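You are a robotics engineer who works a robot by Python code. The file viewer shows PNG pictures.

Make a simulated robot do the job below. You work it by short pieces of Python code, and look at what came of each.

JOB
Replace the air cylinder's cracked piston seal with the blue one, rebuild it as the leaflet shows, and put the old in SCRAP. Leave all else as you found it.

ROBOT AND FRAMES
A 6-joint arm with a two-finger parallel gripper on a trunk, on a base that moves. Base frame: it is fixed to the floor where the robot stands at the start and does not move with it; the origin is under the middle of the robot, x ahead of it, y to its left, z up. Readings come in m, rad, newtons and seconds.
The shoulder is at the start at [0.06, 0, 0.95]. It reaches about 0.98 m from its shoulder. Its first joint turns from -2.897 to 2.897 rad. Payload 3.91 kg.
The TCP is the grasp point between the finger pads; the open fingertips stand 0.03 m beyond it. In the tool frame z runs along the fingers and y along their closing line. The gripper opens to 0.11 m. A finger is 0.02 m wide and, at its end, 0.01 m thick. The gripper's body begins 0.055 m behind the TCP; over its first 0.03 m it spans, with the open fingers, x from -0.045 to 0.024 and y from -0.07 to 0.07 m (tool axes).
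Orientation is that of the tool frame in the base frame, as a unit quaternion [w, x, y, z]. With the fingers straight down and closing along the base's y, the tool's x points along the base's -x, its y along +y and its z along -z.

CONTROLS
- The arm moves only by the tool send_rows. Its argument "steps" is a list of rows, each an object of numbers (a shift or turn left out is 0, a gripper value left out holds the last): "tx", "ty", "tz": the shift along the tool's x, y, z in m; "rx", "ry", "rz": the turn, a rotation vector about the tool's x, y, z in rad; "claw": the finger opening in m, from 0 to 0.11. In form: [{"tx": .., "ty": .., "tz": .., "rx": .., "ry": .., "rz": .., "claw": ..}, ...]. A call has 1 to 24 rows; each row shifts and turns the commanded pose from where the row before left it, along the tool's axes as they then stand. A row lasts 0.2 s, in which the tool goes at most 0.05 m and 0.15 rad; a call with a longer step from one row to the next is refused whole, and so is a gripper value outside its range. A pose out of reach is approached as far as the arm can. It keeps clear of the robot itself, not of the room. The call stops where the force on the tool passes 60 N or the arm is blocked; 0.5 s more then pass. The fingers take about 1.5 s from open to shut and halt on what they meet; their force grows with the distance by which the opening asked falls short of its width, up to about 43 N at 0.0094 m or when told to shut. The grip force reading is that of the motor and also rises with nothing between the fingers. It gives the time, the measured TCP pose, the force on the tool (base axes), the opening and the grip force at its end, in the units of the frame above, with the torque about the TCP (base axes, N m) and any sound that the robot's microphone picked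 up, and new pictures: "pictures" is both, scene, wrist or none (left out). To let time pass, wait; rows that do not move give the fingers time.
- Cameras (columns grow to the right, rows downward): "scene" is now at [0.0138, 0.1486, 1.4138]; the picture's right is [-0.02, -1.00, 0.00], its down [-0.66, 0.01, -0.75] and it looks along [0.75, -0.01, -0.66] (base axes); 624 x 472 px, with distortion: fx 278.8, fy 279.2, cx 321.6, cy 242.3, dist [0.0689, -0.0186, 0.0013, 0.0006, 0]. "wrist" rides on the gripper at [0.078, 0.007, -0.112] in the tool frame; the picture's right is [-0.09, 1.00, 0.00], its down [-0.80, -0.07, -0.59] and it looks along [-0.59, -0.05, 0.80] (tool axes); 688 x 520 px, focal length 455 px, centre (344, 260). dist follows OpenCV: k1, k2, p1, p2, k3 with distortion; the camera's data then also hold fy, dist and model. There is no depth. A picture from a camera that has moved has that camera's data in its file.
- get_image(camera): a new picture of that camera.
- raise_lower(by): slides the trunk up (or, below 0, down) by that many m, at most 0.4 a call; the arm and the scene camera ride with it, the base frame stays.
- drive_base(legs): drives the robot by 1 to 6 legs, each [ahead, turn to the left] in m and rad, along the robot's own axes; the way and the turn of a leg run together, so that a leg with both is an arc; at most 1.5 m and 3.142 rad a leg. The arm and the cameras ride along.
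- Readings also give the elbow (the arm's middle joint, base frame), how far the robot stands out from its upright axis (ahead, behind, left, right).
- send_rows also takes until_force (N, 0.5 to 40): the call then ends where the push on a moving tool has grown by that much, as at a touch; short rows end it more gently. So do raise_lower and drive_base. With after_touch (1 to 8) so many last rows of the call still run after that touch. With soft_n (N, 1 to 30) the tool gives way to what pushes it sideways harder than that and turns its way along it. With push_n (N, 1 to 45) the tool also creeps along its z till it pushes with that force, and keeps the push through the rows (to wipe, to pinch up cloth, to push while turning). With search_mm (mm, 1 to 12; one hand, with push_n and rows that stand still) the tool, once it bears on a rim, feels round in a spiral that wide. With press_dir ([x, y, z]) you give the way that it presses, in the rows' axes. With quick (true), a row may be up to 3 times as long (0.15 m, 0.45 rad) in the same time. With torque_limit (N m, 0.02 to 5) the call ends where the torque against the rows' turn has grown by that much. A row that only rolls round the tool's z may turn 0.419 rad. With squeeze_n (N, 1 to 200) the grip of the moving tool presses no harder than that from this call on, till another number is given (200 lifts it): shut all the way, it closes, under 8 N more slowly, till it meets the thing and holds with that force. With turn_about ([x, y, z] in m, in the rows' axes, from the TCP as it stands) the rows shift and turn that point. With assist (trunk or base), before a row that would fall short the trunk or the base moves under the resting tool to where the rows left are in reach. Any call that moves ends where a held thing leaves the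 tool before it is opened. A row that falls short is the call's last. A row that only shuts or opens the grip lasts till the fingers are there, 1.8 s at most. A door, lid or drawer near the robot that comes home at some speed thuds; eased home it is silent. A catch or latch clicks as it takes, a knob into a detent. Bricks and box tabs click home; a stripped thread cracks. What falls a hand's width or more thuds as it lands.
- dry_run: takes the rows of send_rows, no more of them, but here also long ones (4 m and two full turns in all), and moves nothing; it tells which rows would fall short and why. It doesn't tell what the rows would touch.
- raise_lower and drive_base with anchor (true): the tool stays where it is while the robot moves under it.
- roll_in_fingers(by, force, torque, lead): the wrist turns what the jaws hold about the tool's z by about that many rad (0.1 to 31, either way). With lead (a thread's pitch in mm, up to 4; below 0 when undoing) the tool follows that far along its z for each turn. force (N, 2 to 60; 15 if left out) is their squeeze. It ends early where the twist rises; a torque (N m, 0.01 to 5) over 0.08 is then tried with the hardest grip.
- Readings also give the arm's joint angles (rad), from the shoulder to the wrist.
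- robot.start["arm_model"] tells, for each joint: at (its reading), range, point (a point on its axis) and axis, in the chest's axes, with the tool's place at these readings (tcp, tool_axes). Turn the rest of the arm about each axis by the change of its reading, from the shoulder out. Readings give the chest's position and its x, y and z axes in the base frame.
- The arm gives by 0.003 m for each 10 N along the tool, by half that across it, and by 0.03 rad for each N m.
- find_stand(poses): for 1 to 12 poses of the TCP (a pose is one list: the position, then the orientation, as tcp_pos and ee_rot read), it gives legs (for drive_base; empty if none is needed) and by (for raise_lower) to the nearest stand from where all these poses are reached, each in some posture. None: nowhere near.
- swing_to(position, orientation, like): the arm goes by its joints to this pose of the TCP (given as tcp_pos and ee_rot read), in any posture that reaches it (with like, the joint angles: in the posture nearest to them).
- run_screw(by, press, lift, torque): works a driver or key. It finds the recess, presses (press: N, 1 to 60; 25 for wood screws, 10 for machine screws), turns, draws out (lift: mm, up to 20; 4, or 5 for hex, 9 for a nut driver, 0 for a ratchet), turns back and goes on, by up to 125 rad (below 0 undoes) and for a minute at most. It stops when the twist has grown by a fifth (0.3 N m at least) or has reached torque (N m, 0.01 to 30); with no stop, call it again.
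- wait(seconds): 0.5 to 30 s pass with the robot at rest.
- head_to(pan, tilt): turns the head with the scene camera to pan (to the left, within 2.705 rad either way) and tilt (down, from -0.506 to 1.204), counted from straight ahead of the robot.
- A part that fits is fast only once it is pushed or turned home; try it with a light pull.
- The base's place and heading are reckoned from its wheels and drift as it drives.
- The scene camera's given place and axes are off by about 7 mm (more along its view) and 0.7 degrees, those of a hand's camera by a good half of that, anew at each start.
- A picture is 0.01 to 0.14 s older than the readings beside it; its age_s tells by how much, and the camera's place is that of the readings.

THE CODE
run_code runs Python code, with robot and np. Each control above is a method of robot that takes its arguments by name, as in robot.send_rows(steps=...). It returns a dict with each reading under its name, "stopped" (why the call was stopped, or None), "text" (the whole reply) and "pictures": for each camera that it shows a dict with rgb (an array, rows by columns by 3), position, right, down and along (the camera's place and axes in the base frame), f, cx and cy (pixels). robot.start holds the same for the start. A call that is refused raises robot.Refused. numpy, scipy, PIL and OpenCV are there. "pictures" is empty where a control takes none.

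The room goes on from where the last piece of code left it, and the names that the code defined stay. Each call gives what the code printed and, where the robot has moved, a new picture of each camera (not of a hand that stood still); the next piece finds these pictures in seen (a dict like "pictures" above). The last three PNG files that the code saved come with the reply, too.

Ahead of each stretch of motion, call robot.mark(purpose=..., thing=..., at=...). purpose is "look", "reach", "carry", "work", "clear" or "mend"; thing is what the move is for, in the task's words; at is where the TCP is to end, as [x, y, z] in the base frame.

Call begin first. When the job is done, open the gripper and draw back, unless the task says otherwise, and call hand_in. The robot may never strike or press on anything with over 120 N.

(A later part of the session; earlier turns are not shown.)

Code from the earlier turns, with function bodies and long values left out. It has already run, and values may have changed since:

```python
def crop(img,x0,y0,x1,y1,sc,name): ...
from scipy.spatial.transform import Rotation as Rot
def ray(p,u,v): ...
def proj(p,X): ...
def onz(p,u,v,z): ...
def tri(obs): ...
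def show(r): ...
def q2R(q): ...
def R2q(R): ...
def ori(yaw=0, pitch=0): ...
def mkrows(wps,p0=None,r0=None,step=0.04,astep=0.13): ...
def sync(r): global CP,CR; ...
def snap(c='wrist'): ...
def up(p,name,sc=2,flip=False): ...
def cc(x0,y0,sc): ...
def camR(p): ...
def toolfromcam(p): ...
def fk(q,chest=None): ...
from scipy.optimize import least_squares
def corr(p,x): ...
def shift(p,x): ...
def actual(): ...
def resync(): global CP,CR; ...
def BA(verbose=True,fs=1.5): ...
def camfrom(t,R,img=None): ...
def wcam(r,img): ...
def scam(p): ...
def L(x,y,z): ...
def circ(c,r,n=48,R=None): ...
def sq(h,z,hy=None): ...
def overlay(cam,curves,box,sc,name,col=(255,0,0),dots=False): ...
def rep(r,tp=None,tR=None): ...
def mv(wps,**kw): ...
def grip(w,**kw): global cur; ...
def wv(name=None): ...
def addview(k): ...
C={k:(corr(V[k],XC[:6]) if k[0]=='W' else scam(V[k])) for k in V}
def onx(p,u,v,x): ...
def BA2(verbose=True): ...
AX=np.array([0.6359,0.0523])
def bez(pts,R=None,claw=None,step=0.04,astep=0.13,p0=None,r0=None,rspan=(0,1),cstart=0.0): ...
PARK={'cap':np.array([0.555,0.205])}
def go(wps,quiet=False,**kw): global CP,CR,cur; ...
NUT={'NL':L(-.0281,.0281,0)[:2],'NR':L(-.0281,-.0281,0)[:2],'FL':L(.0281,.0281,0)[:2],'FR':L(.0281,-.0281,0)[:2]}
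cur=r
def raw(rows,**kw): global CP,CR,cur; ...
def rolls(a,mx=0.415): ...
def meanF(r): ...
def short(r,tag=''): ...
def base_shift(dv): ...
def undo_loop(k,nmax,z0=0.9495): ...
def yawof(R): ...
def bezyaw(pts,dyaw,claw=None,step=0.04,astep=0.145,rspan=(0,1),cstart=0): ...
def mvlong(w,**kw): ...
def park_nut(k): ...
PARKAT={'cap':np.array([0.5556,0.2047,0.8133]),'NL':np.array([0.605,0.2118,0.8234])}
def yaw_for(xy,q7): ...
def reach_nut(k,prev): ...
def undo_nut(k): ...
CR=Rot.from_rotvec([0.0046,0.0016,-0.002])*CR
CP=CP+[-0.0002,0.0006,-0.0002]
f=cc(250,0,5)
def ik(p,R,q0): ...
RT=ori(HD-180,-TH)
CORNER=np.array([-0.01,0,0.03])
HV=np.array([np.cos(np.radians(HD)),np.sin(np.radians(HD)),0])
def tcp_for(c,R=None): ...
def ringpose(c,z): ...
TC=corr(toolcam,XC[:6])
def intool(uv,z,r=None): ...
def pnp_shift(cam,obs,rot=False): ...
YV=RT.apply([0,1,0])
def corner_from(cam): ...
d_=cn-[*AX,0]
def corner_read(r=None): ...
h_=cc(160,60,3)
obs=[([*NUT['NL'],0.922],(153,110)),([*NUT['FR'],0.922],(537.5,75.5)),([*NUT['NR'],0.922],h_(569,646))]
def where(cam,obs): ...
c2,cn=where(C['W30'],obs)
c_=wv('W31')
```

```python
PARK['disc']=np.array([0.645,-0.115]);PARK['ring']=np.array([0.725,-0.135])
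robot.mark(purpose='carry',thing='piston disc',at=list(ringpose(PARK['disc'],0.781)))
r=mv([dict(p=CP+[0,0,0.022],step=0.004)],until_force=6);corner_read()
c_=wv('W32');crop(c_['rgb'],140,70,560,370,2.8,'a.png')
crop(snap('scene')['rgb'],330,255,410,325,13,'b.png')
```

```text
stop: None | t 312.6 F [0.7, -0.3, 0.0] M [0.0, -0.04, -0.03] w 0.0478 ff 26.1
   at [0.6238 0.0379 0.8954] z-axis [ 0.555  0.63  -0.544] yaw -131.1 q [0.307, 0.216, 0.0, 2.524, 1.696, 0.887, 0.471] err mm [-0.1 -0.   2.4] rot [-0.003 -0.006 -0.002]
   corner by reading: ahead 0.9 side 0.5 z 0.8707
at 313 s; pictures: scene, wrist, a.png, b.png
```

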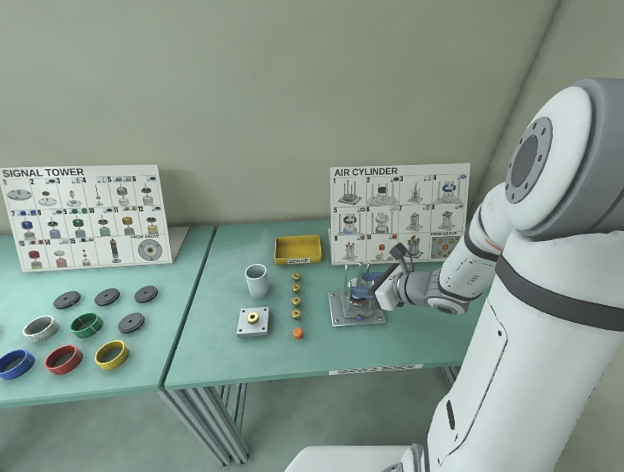

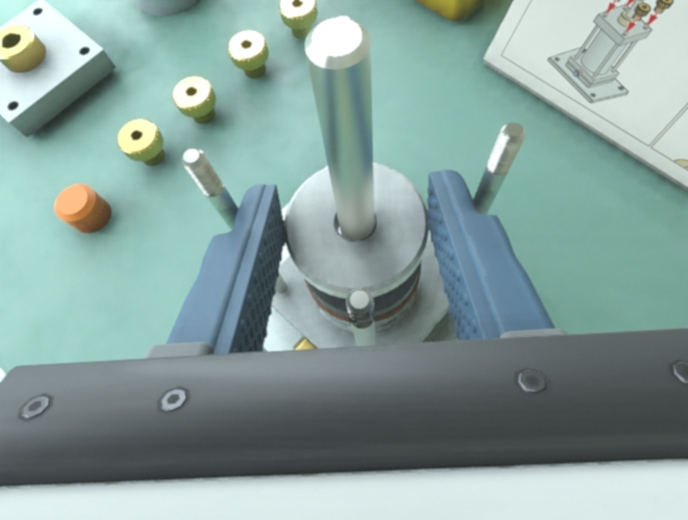

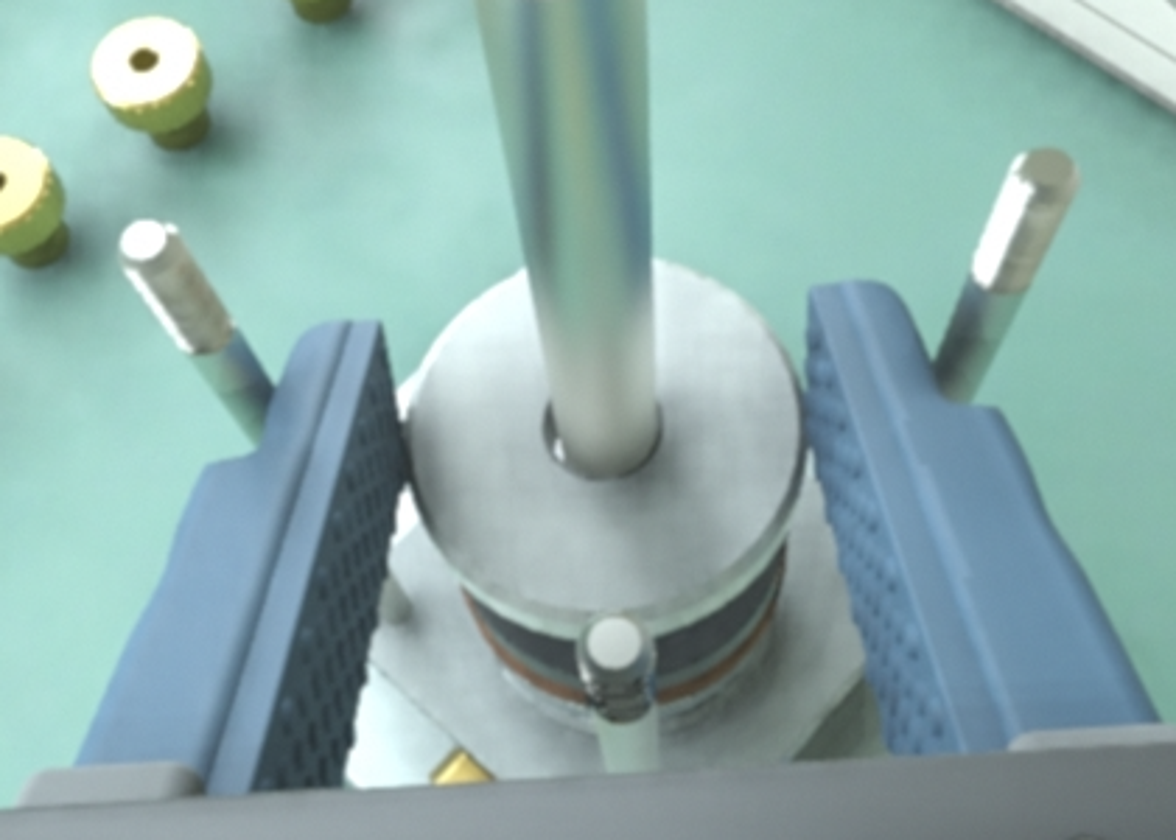

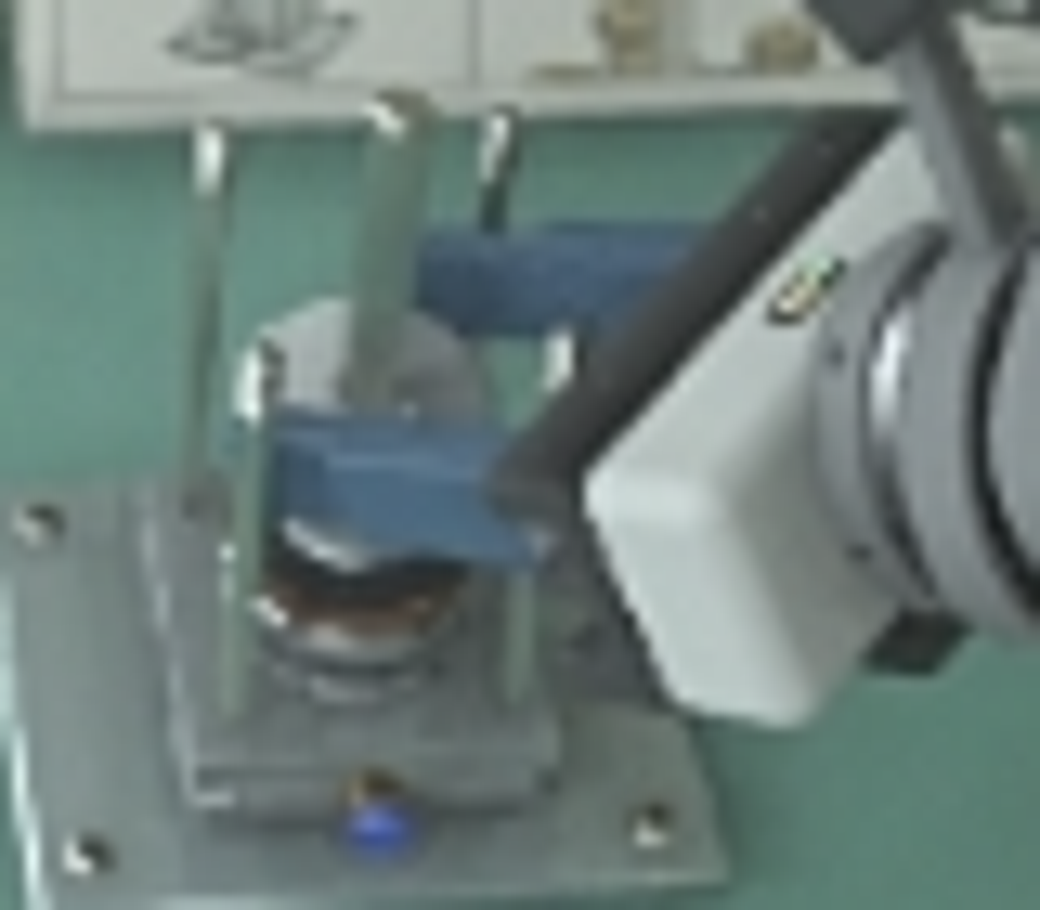

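```python
CP=CP+[0,0,0.0025]
def carry_off(name):
    r=mv([dict(p=[CP[0],CP[1],ringpose(AX,0.964)[2]],step=0.005)],until_force=6);corner_read()
    if r['stopped']: return
    c_=wv();crop(c_['rgb'],200,100,520,350,3,'b.png')
    pk=PARK[name]
    r=mvlong(bez([CP+[0,0,0.035],ringpose(pk,1.01),ringpose(pk,0.90),ringpose(pk,0.792)],RT))
    r=mv([dict(p=ringpose(pk,0.774),step=0.002)],until_force=3)
    PARKAT[name]=np.array(r['tcp_pos']);PARKC[name]=CP.copy();print(np.array(r['tcp_pos'])+q2R(r['ee_rot']).apply(CORNER))
PARKC={}
carry_off('disc')
c_=wv('W33');crop(c_['rgb'],200,100,520,350,3,'a.png')
```

```text
stop: None | t 316.9 F [-0.2, -0.2, 0.8] M [-0.01, 0.02, -0.01] w 0.0478 ff 25.2
   at [0.6227 0.0386 0.9882] z-axis [ 0.555  0.63  -0.544] yaw -131.1 q [0.307, -0.026, 0.0, 2.44, 1.429, 0.89, 0.894] err mm [-1.2  0.7 -0.5] rot [-0.003 -0.006 -0.002]
   corner by reading: ahead 0.7 side -0.8 z 0.9635
stop: None | t 319.1 F [-0.3, -0.1, 0.1] M [0.05, -0.03, 0.04] w 0.0478 ff 25.5
   at [ 0.6311 -0.1315  0.8165] z-axis [ 0.549  0.633 -0.545] yaw -131.0 q [0.721, 0.562, 0.0, 2.267, 1.368, 1.028, 0.367] err mm [-1.6 -2.4 -0.2] rot [-0.001  0.     0.001]
stop: stopped in row 7: the force on the tool changed by as much as was asked; the commanded pose now lies on the row's line, as far along as the tool got | t 321.0 F [0.6, 0.2, 2.4] M [0.05, 0.0, 0.01] w 0.0478 ff 25.7
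   at [ 0.6321 -0.1295  0.8055] z-axis [ 0.549  0.634 -0.544] yaw -131.0 q [0.717, 0.586, 0.0, 2.264, 1.384, 1.025, 0.342] err mm [-0.6 -0.4  6.8] rot [0.002 0.002 0.   ]
[ 0.645  -0.1146  0.7808]
at 321 s; pictures: scene, wrist, b.png, a.png
```

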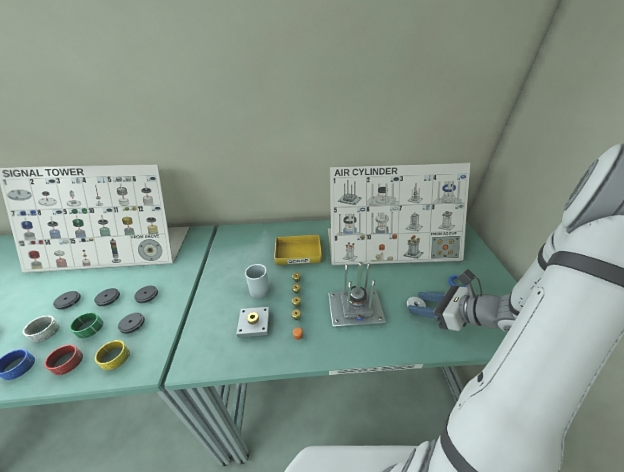

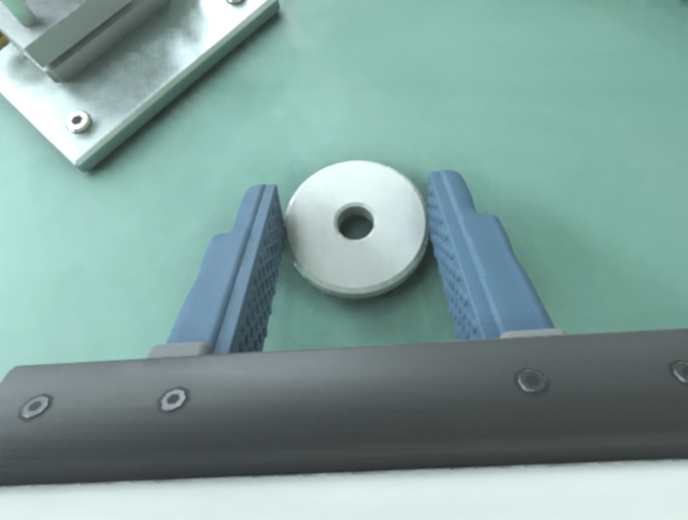

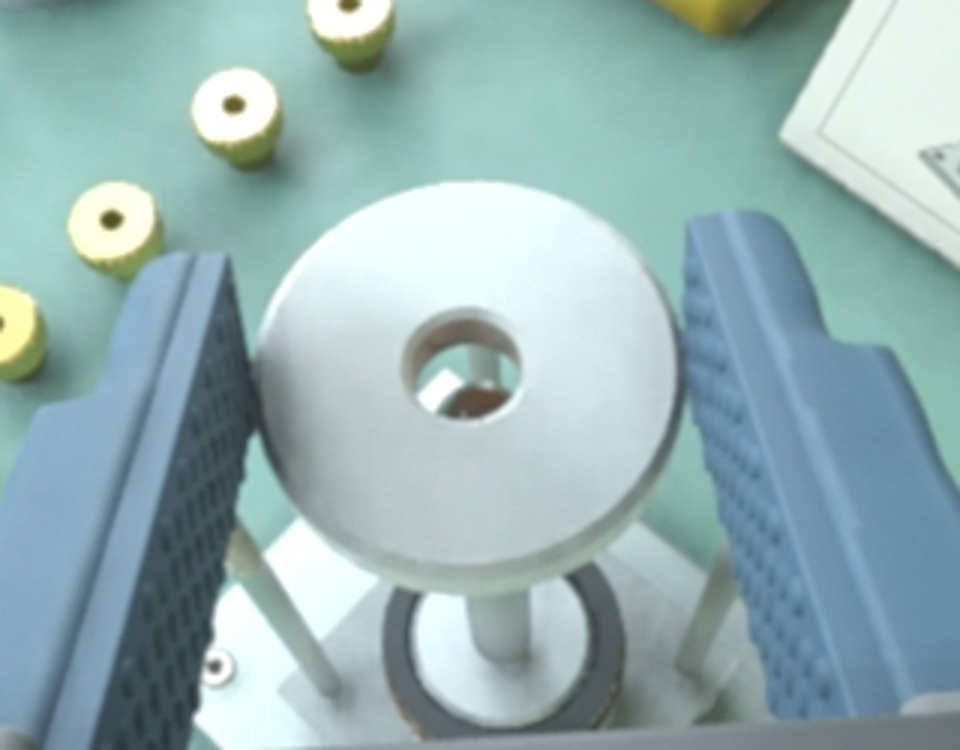

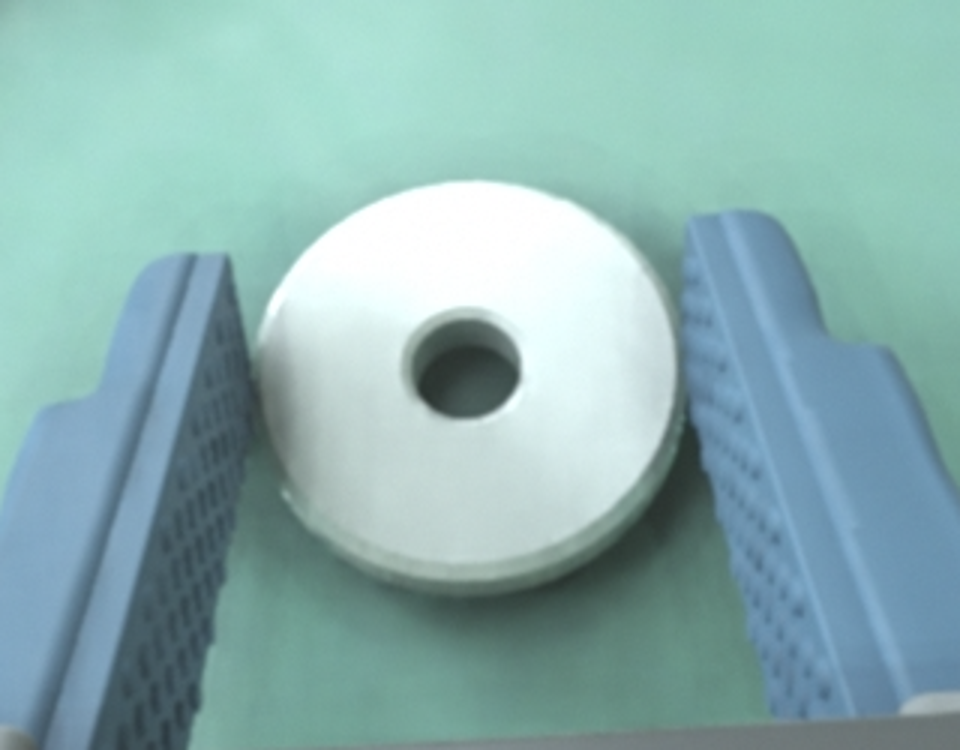

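```python
def back_to_cage(prev,thing,zstop,zgoal):
    robot.mark(purpose='clear',thing=prev,at=list(CP+[0,0,0.04]))
    r=grip(0.058)
    robot.mark(purpose='reach',thing=thing,at=list(ringpose(AX,zgoal)))
    top=ringpose(AX,0.945)
    r=mvlong(bez([CP+[0,0,0.15],CP+[0,0,0.25],top+[0,0,0.09],top],RT,claw=0.046,cstart=0.3));corner_read()
    r=mv([dict(p=ringpose(AX,0.915),R=RT,step=0.006),dict(p=ringpose(AX,zstop),R=RT,step=0.01)],until_force=6);corner_read()
back_to_cage('piston disc','dark wear ring',0.854,0.8425)
c_=wv('W34');crop(c_['rgb'],140,50,560,350,2.8,'a.png')
```

```text
stop: None | t 321.5 F [-0.9, 0.2, 0.6] M [0.02, 0.0, 0.04] w 0.0578 ff 0.0
   at [ 0.6335 -0.1287  0.8063] z-axis [ 0.548  0.635 -0.544] yaw -130.9 q [0.716, 0.588, 0.0, 2.262, 1.386, 1.025, 0.344] err mm [0.8 0.4 0.8] rot [0.001 0.    0.002]
   > mean force: [-0.2, 0.01, 0.3]
stop: None | t 324.1 F [0.4, -0.7, 0.5] M [-0.03, 0.01, 0.02] w 0.0459 ff 0.0
   at [0.6217 0.0387 0.9708] z-axis [ 0.549  0.634 -0.545] yaw -130.9 q [0.309, 0.012, 0.0, 2.459, 1.471, 0.885, 0.827] err mm [-1.9  0.5  1.1] rot [-0.    -0.     0.002]
   corner by reading: ahead 0.1 side -1.8 z 0.9461
stop: None | t 328.2 F [-0.7, 0.7, 0.4] M [-0.01, -0.01, -0.03] w 0.0459 ff 0.1
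   at [0.6232 0.0378 0.8804] z-axis [ 0.549  0.634 -0.545] yaw -130.9 q [0.311, 0.265, 0.0, 2.525, 1.73, 0.895, 0.415] err mm [-0.4 -0.4  1.7] rot [-0.    -0.     0.002]
   corner by reading: ahead 0.4 side -0.1 z 0.8557
at 328 s; pictures: scene, wrist, a.png
```

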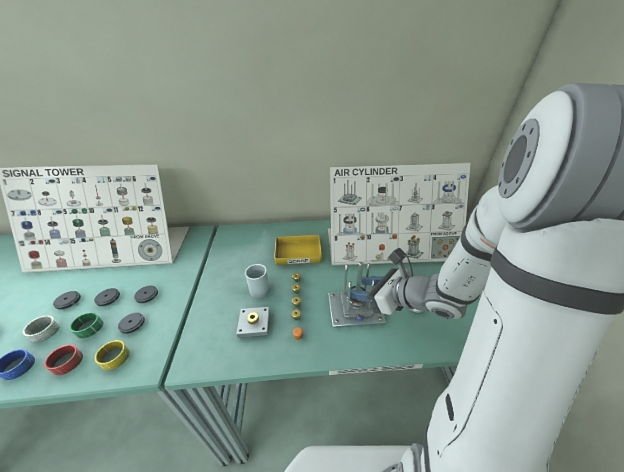

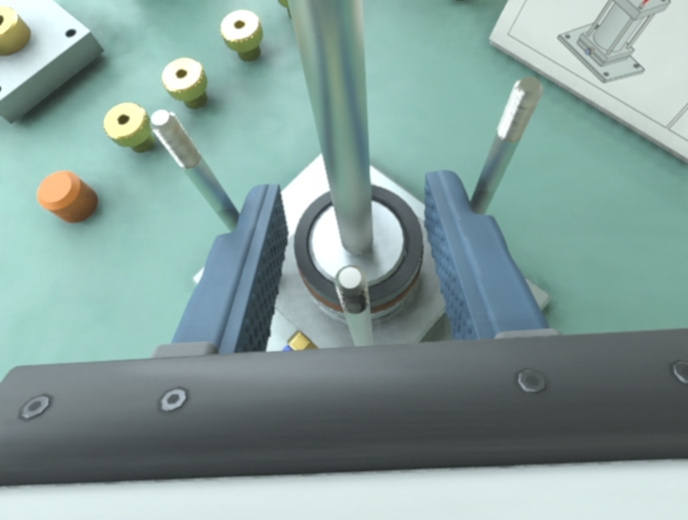

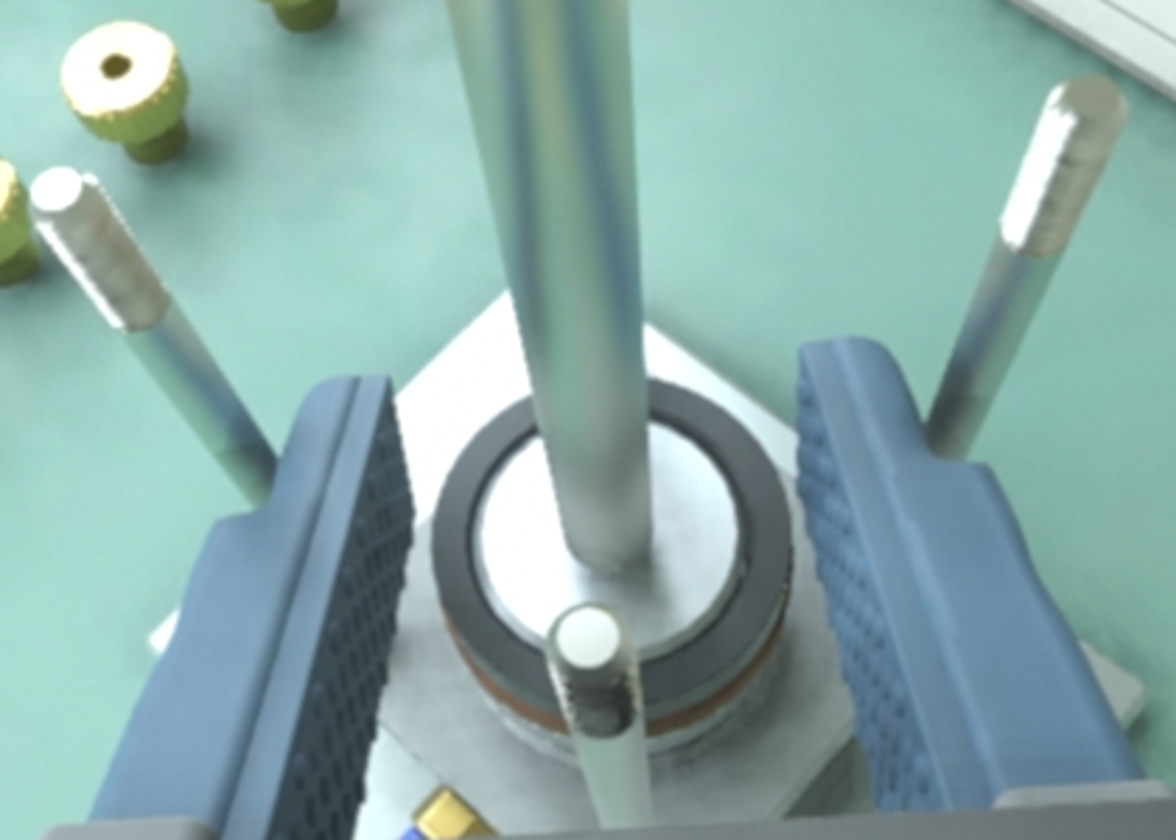

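```python
h_=cc(140,50,2.8)
obs=[([*NUT['NL'],0.922],h_(57,190)),([*NUT['FR'],0.922],h_(1090,102)),([*NUT['NR'],0.922],h_(587,637))]
c2,cn=where(C['W34'],obs)
def cfit(cam,uvs,z):
    pts=np.array([onz(cam,*uv,z) for uv in uvs])
    so=least_squares(lambda x:np.hypot(pts[:,0]-x[0],pts[:,1]-x[1])-x[2],[pts[:,0].mean(),pts[:,1].mean(),.02])
    d_=np.r_[so.x[:2]-AX,0];return so.x,'ahead %.1f side %.1f'%(d_@HV*1000,d_@YV*1000),np.abs(so.fun).max().round(4)
for z in(0.845,0.847):
    print(z,'ring',cfit(c2,[h_(*uv) for uv in[(433,545),(465,445),(525,398),(660,380),(750,430),(792,540),(760,640),(660,700),(500,675)]],z))
    print(z,'hub',cfit(c2,[h_(*uv) for uv in[(474,540),(500,460),(660,423),(720,470),(742,540),(700,630),(520,630)]],z))
overlay(c2,[circ([*AX,z],0.024) for z in(0.847,0.840,0.832,0.824)],(280,170,440,330),6.5,'a.png',dots=True)
```

```text
shift mm [-0.5 -0.5 -0.1 -1.2 -1.7  1. ] res [ 0.3  0.2 -0.1 -0.6 -0.2  0.3]
   corner by picture: ahead -0.2 side 0.0 z 0.8556
0.845 ring (array([0.6361, 0.0525, 0.0241]), 'ahead 0.3 side 0.0', 0.0004)
0.845 hub (array([0.6358, 0.0529, 0.0179]), 'ahead 0.4 side -0.5', 0.0005)
0.847 ring (array([0.6356, 0.0518, 0.0238]), 'ahead -0.6 side 0.1', 0.0004)
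0.847 hub (array([0.6353, 0.0523, 0.0177]), 'ahead -0.4 side -0.4', 0.0005)
at 328 s; pictures: a.png
```

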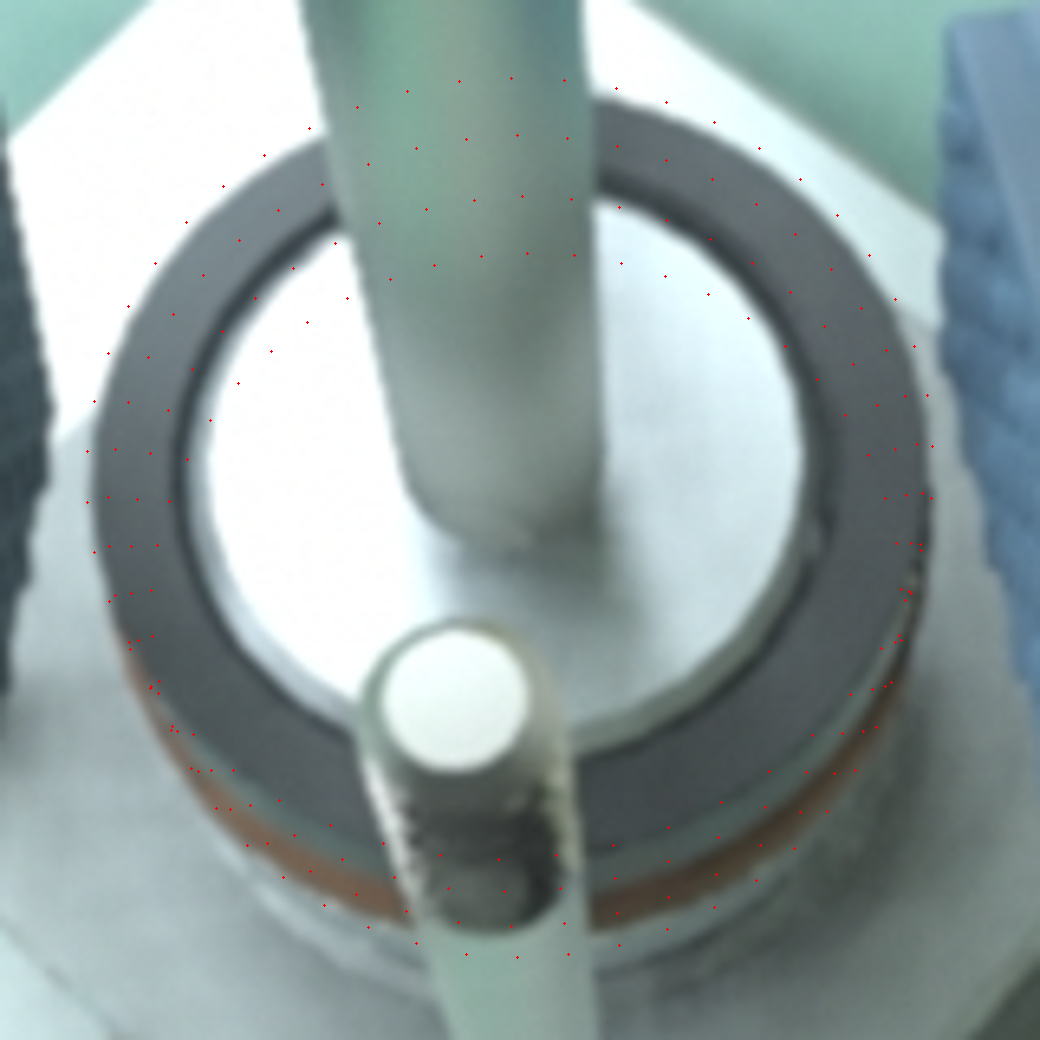

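```python
r=mv([dict(p=CP,claw=0.0512,n=2),dict(p=CP+0.0006*HV+0.0002*YV+[0,0,-0.0144],step=0.003)],until_force=5);corner_read()
if not r['stopped']:
    r=grip(0.0435);corner_read()
    RINGG=CP.copy()
c_=wv('W35');crop(c_['rgb'],100,20,600,350,2.4,'a.png')
```

```text
stop: None | t 330.4 F [0.3, -0.3, 0.5] M [0.0, -0.03, 0.0] w 0.0511 ff 0.0
   at [0.6231 0.0383 0.8652] z-axis [ 0.548  0.635 -0.544] yaw -130.9 q [0.307, 0.312, 0.0, 2.531, 1.773, 0.904, 0.351] err mm [-1.1 -0.2  0.9] rot [0.001 0.    0.002]
   corner by reading: ahead 0.8 side -0.6 z 0.8405
stop: None | t 331.1 F [0.5, -0.6, 0.5] M [0.02, 0.02, -0.03] w 0.0473 ff 17.3
   at [0.6232 0.0382 0.865 ] z-axis [ 0.548  0.635 -0.544] yaw -130.9 q [0.307, 0.312, 0.0, 2.531, 1.775, 0.904, 0.351] err mm [-1.  -0.3  0.7] rot [0.001 0.    0.002]
   > mean force: [0.03, 0.29, 0.03]
   corner by reading: ahead 0.8 side -0.4 z 0.8403
at 331 s; pictures: scene, wrist, a.png
```

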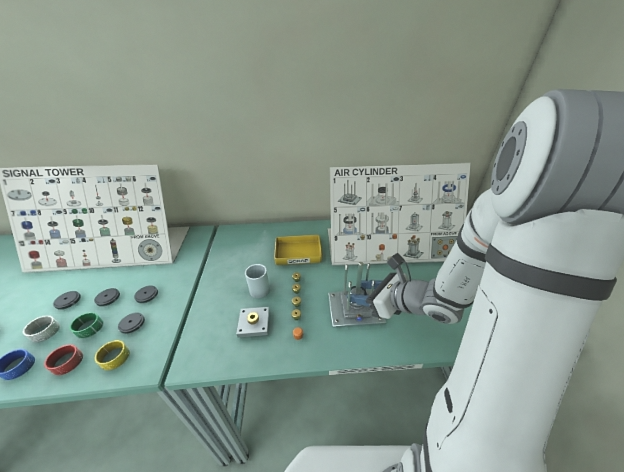

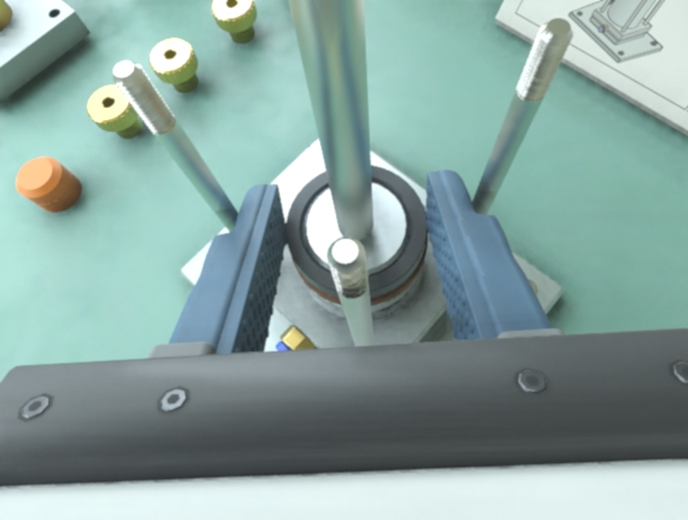

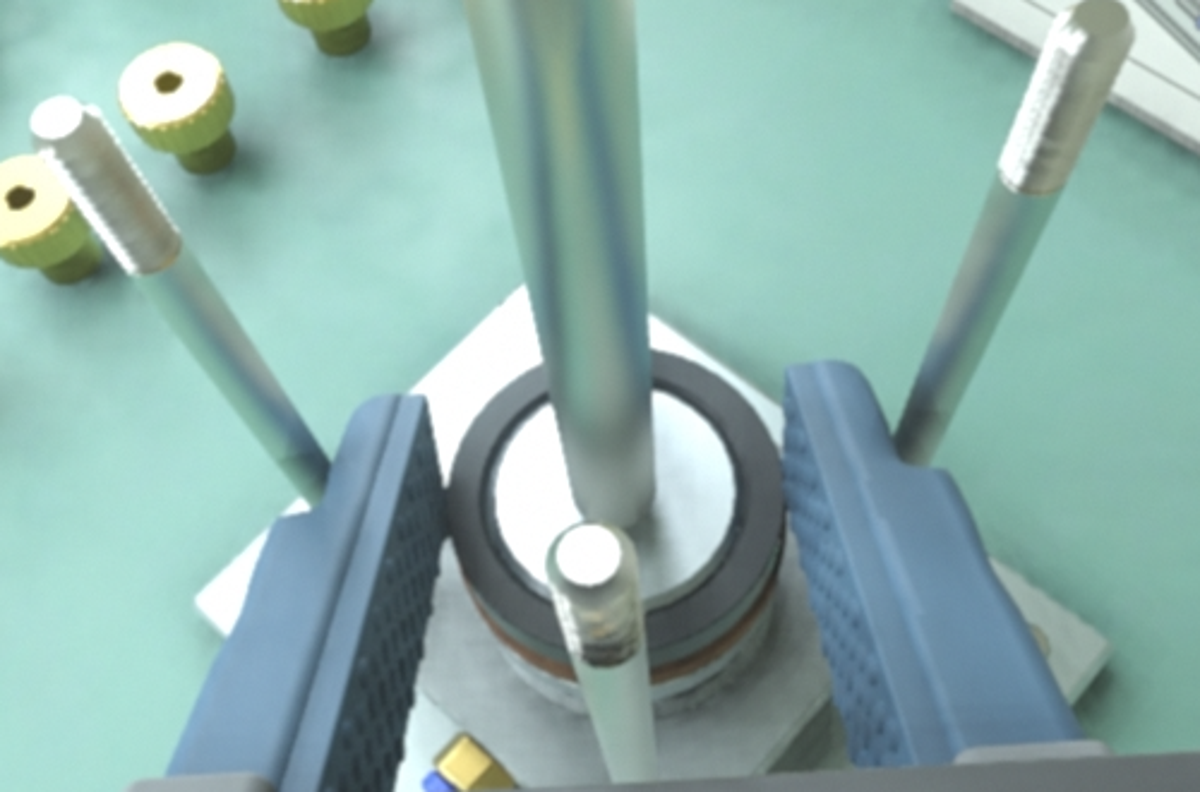

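```python
h_=cc(100,20,2.4)
c2,cn=where(C['W35'],[([*NUT['NL'],0.922],h_(56,119)),([*NUT['FR'],0.922],h_(1101,19)),([*NUT['NR'],0.922],h_(589,553))])
robot.mark(purpose='carry',thing='dark wear ring',at=list(ringpose(PARK['ring'],0.781)))
r=mv([dict(p=CP+[0,0,0.022],step=0.003)],until_force=6);corner_read()
c_=wv('W36');crop(c_['rgb'],140,70,560,370,2.8,'a.png')
crop(snap('scene')['rgb'],330,255,410,325,13,'b.png')
```

```text
shift mm [-0.3  0.2 -0.3 -0.5 -2.2 -1.2] res [ 0.7 -0.3 -0.2 -0.6 -0.4  0.8]
   corner by picture: ahead 0.8 side -0.4 z 0.8400
stop: None | t 333.1 F [-0.2, -0.2, 0.3] M [-0.01, -0.03, -0.03] w 0.0473 ff 17.3
   at [0.6229 0.0386 0.8859] z-axis [ 0.548  0.635 -0.544] yaw -130.9 q [0.307, 0.243, 0.0, 2.525, 1.716, 0.892, 0.445] err mm [-1.3  0.1 -0.4] rot [0.001 0.    0.002]
   corner by reading: ahead 0.9 side -0.9 z 0.8612
at 333 s; pictures: scene, wrist, a.png, b.png
```

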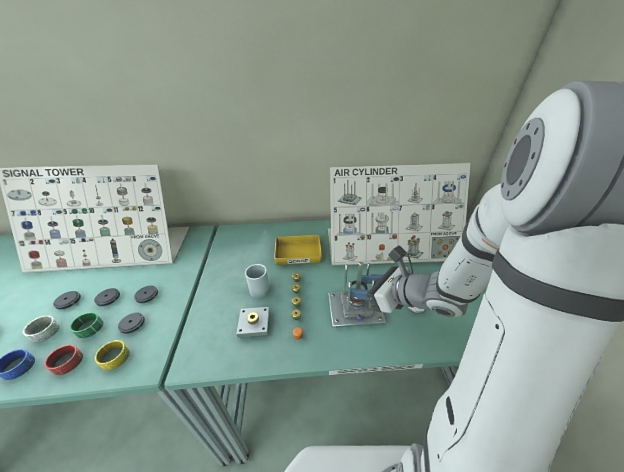

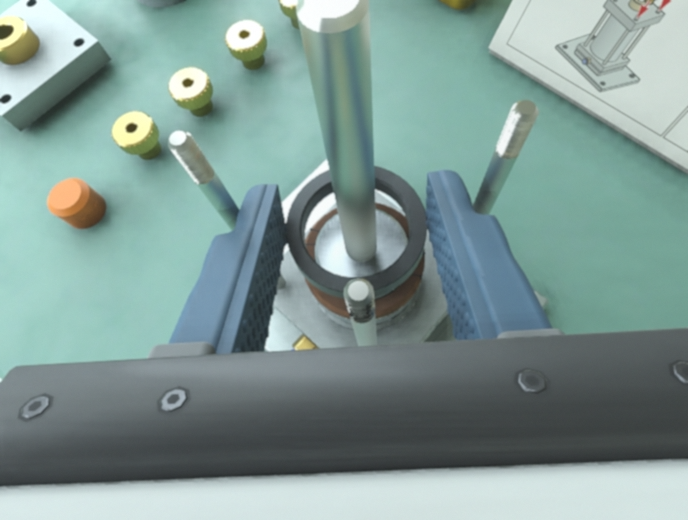

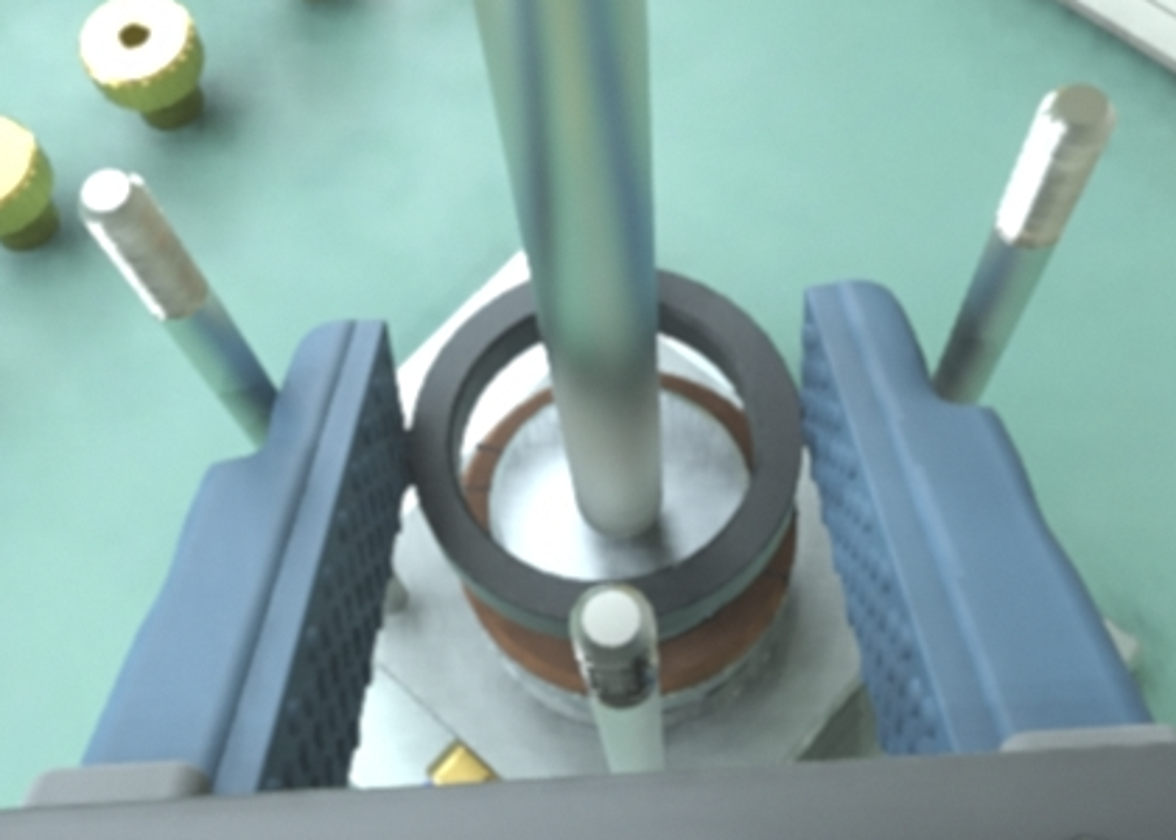

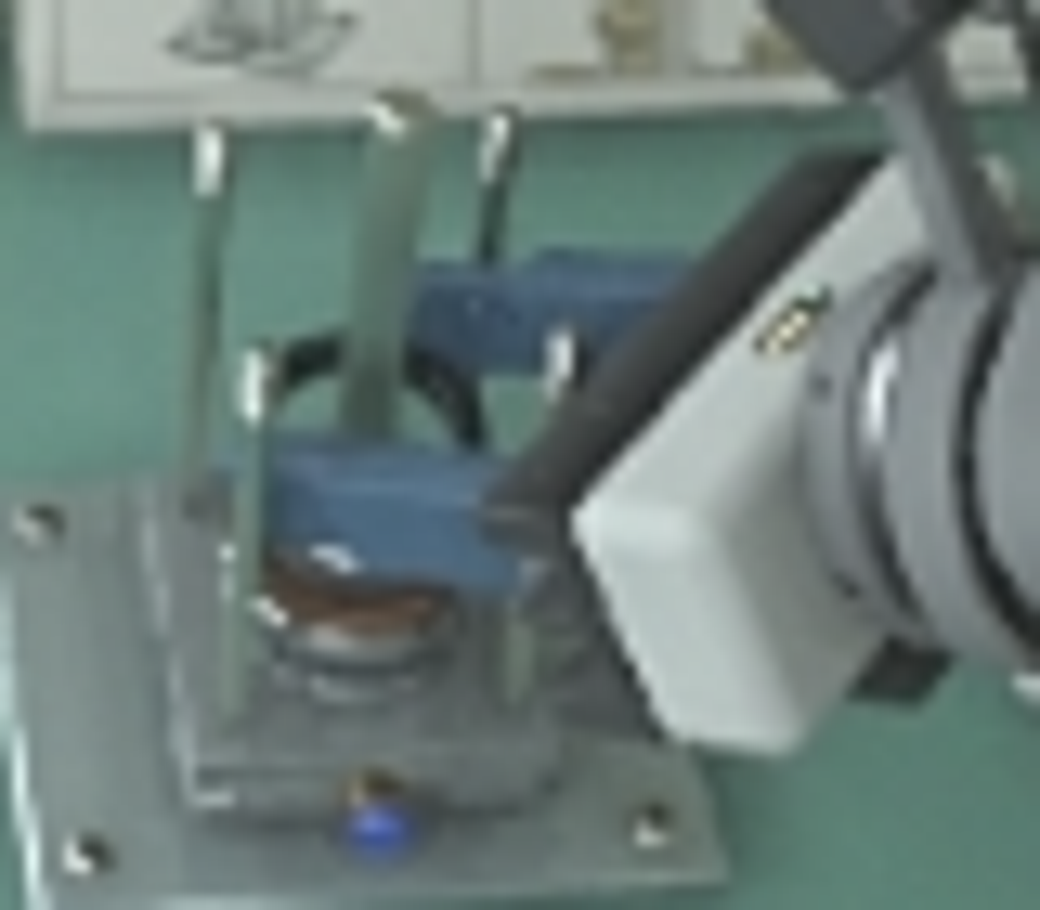

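```python
def carry_off(name,st=0.01):
    r=mv([dict(p=[CP[0],CP[1],ringpose(AX,0.964)[2]],step=st)]);corner_read()
    if r['stopped']: return
    c_=wv();crop(c_['rgb'],200,100,520,350,3,'b.png')
    pk=PARK[name]
    r=mvlong(bez([CP+[0,0,0.035],ringpose(pk,1.01),ringpose(pk,0.90),ringpose(pk,0.791)],RT))
    r=mv([dict(p=ringpose(pk,0.774),step=0.002)],until_force=3)
    PARKAT[name]=np.array(r['tcp_pos']);PARKC[name]=CP.copy();print(np.array(r['tcp_pos'])+q2R(r['ee_rot']).apply(CORNER))
PARK['ring']=np.array([0.73,-0.128])
carry_off('ring',0.012)
c_=wv('W37');crop(c_['rgb'],200,100,520,350,3,'a.png')
```

```text
stop: None | t 335.4 F [0.3, -0.6, 1.1] M [0.04, -0.01, -0.01] w 0.0473 ff 17.0
   at [0.623  0.0379 0.9892] z-axis [ 0.548  0.635 -0.544] yaw -130.9 q [0.311, -0.026, 0.0, 2.433, 1.415, 0.895, 0.911] err mm [-1.2 -0.6  0.5] rot [0.001 0.    0.002]
   corner by reading: ahead 0.4 side -0.4 z 0.9645
stop: None | t 337.6 F [-0.4, 0.6, -1.3] M [-0.03, 0.02, -0.02] w 0.0473 ff 17.9
   at [ 0.7188 -0.1426  0.8182] z-axis [ 0.552  0.634 -0.541] yaw -131.0 q [0.618, 0.653, 0.0, 2.03, 1.372, 1.021, 0.545] err mm [ 1.1 -0.5  2.5] rot [ 0.002 -0.003 -0.001]
stop: stopped in row 8: the force on the tool changed by as much as was asked; the commanded pose now lies on the row's line, as far along as the tool got | t 339.7 F [-0.1, -0.7, 0.7] M [0.03, -0.07, -0.05] w 0.0473 ff 17.2
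   at [ 0.7178 -0.1424  0.8073] z-axis [ 0.552  0.634 -0.541] yaw -131.0 q [0.62, 0.677, 0.0, 2.028, 1.388, 1.016, 0.517] err mm [ 0.1 -0.3  8.6] rot [ 0.002 -0.003 -0.001]
[ 0.7308 -0.1275  0.7826]
at 340 s; pictures: scene, wrist, b.png, a.png
```

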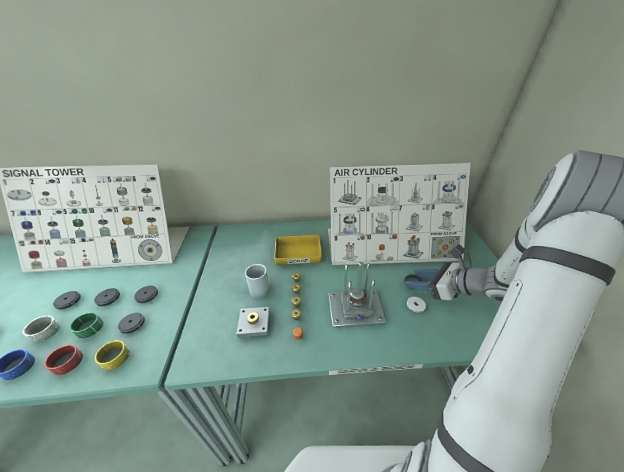

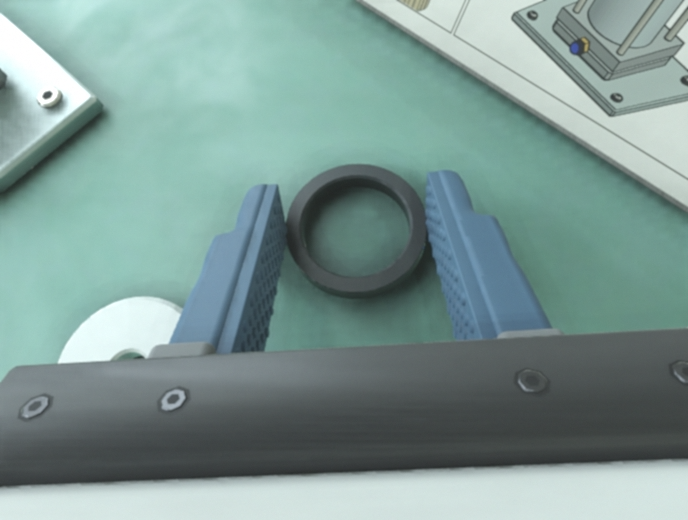

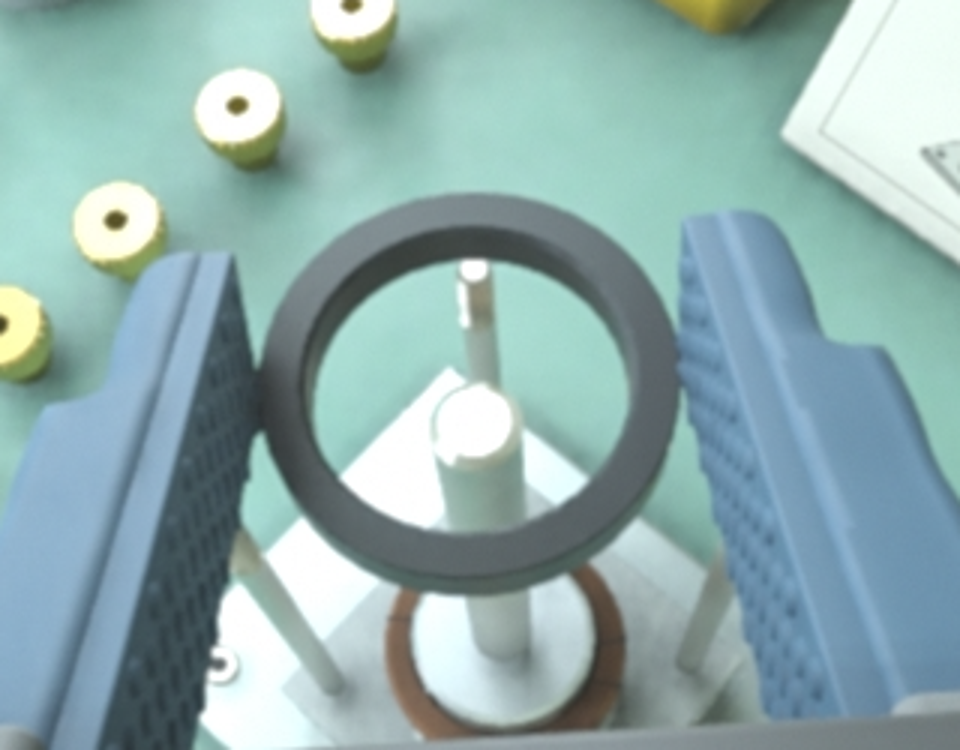

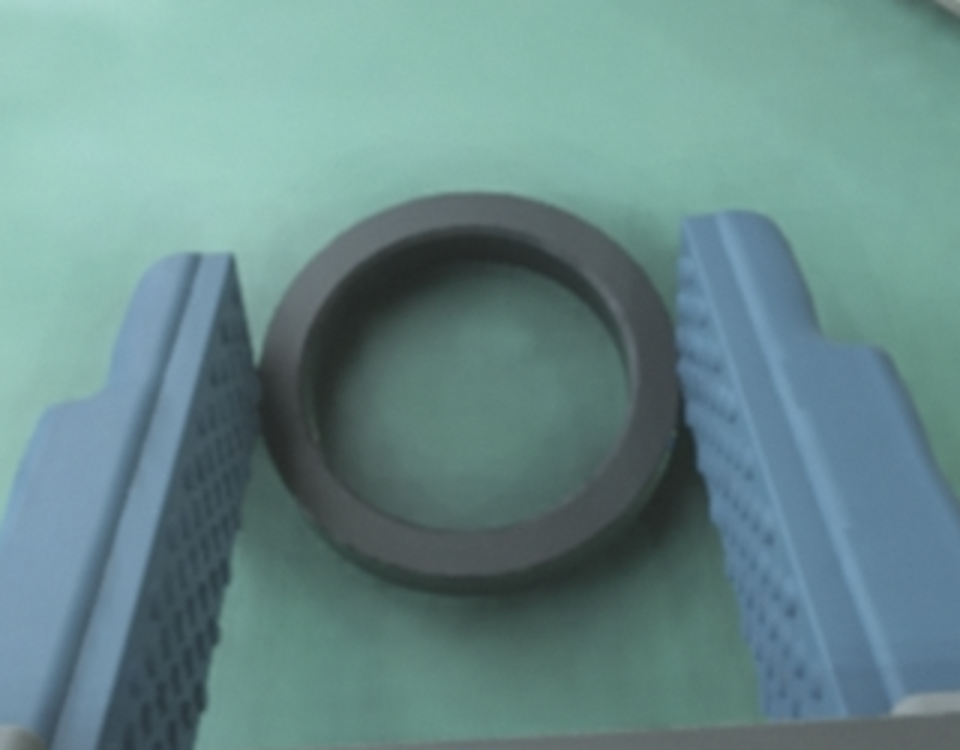

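```python
back_to_cage('dark wear ring','cracked piston seal',0.845,0.8315)
c_=wv('W38');crop(c_['rgb'],100,20,600,350,2.4,'a.png');crop(snap('scene')['rgb'],390,255,480,325,11,'b.png')
```

```text
stop: None | t 340.4 F [0.3, 0.5, -0.3] M [-0.03, 0.02, 0.02] w 0.058 ff 0.0
   at [ 0.7175 -0.1429  0.806 ] z-axis [ 0.552  0.634 -0.541] yaw -131.0 q [0.62, 0.677, 0.0, 2.032, 1.388, 1.016, 0.513] err mm [-0.2 -0.8 -1.3] rot [ 0.002 -0.003 -0.001]
   > mean force: [0.21, -0.1, 0.54]
stop: None | t 343.0 F [0.3, 0.4, 0.3] M [-0.02, -0.04, 0.02] w 0.0461 ff 0.1
   at [0.6245 0.0389 0.9684] z-axis [ 0.552  0.632 -0.543] yaw -131.1 q [0.309, 0.023, 0.0, 2.459, 1.482, 0.883, 0.813] err mm [ 0.9  0.7 -1.3] rot [-0.    -0.002 -0.001]
   corner by reading: ahead 2.2 side 0.3 z 0.9437
stop: None | t 347.5 F [-0.2, -0.2, 0.2] M [-0.01, 0.01, 0.02] w 0.0461 ff 0.1
   at [0.6229 0.0379 0.8689] z-axis [ 0.552  0.634 -0.541] yaw -131.0 q [0.309, 0.298, 0.0, 2.532, 1.766, 0.902, 0.365] err mm [-0.7 -0.3 -0.8] rot [ 0.002 -0.003 -0.001]
   corner by reading: ahead 0.4 side -0.3 z 0.8442
at 347 s; pictures: scene, wrist, a.png, b.png
```

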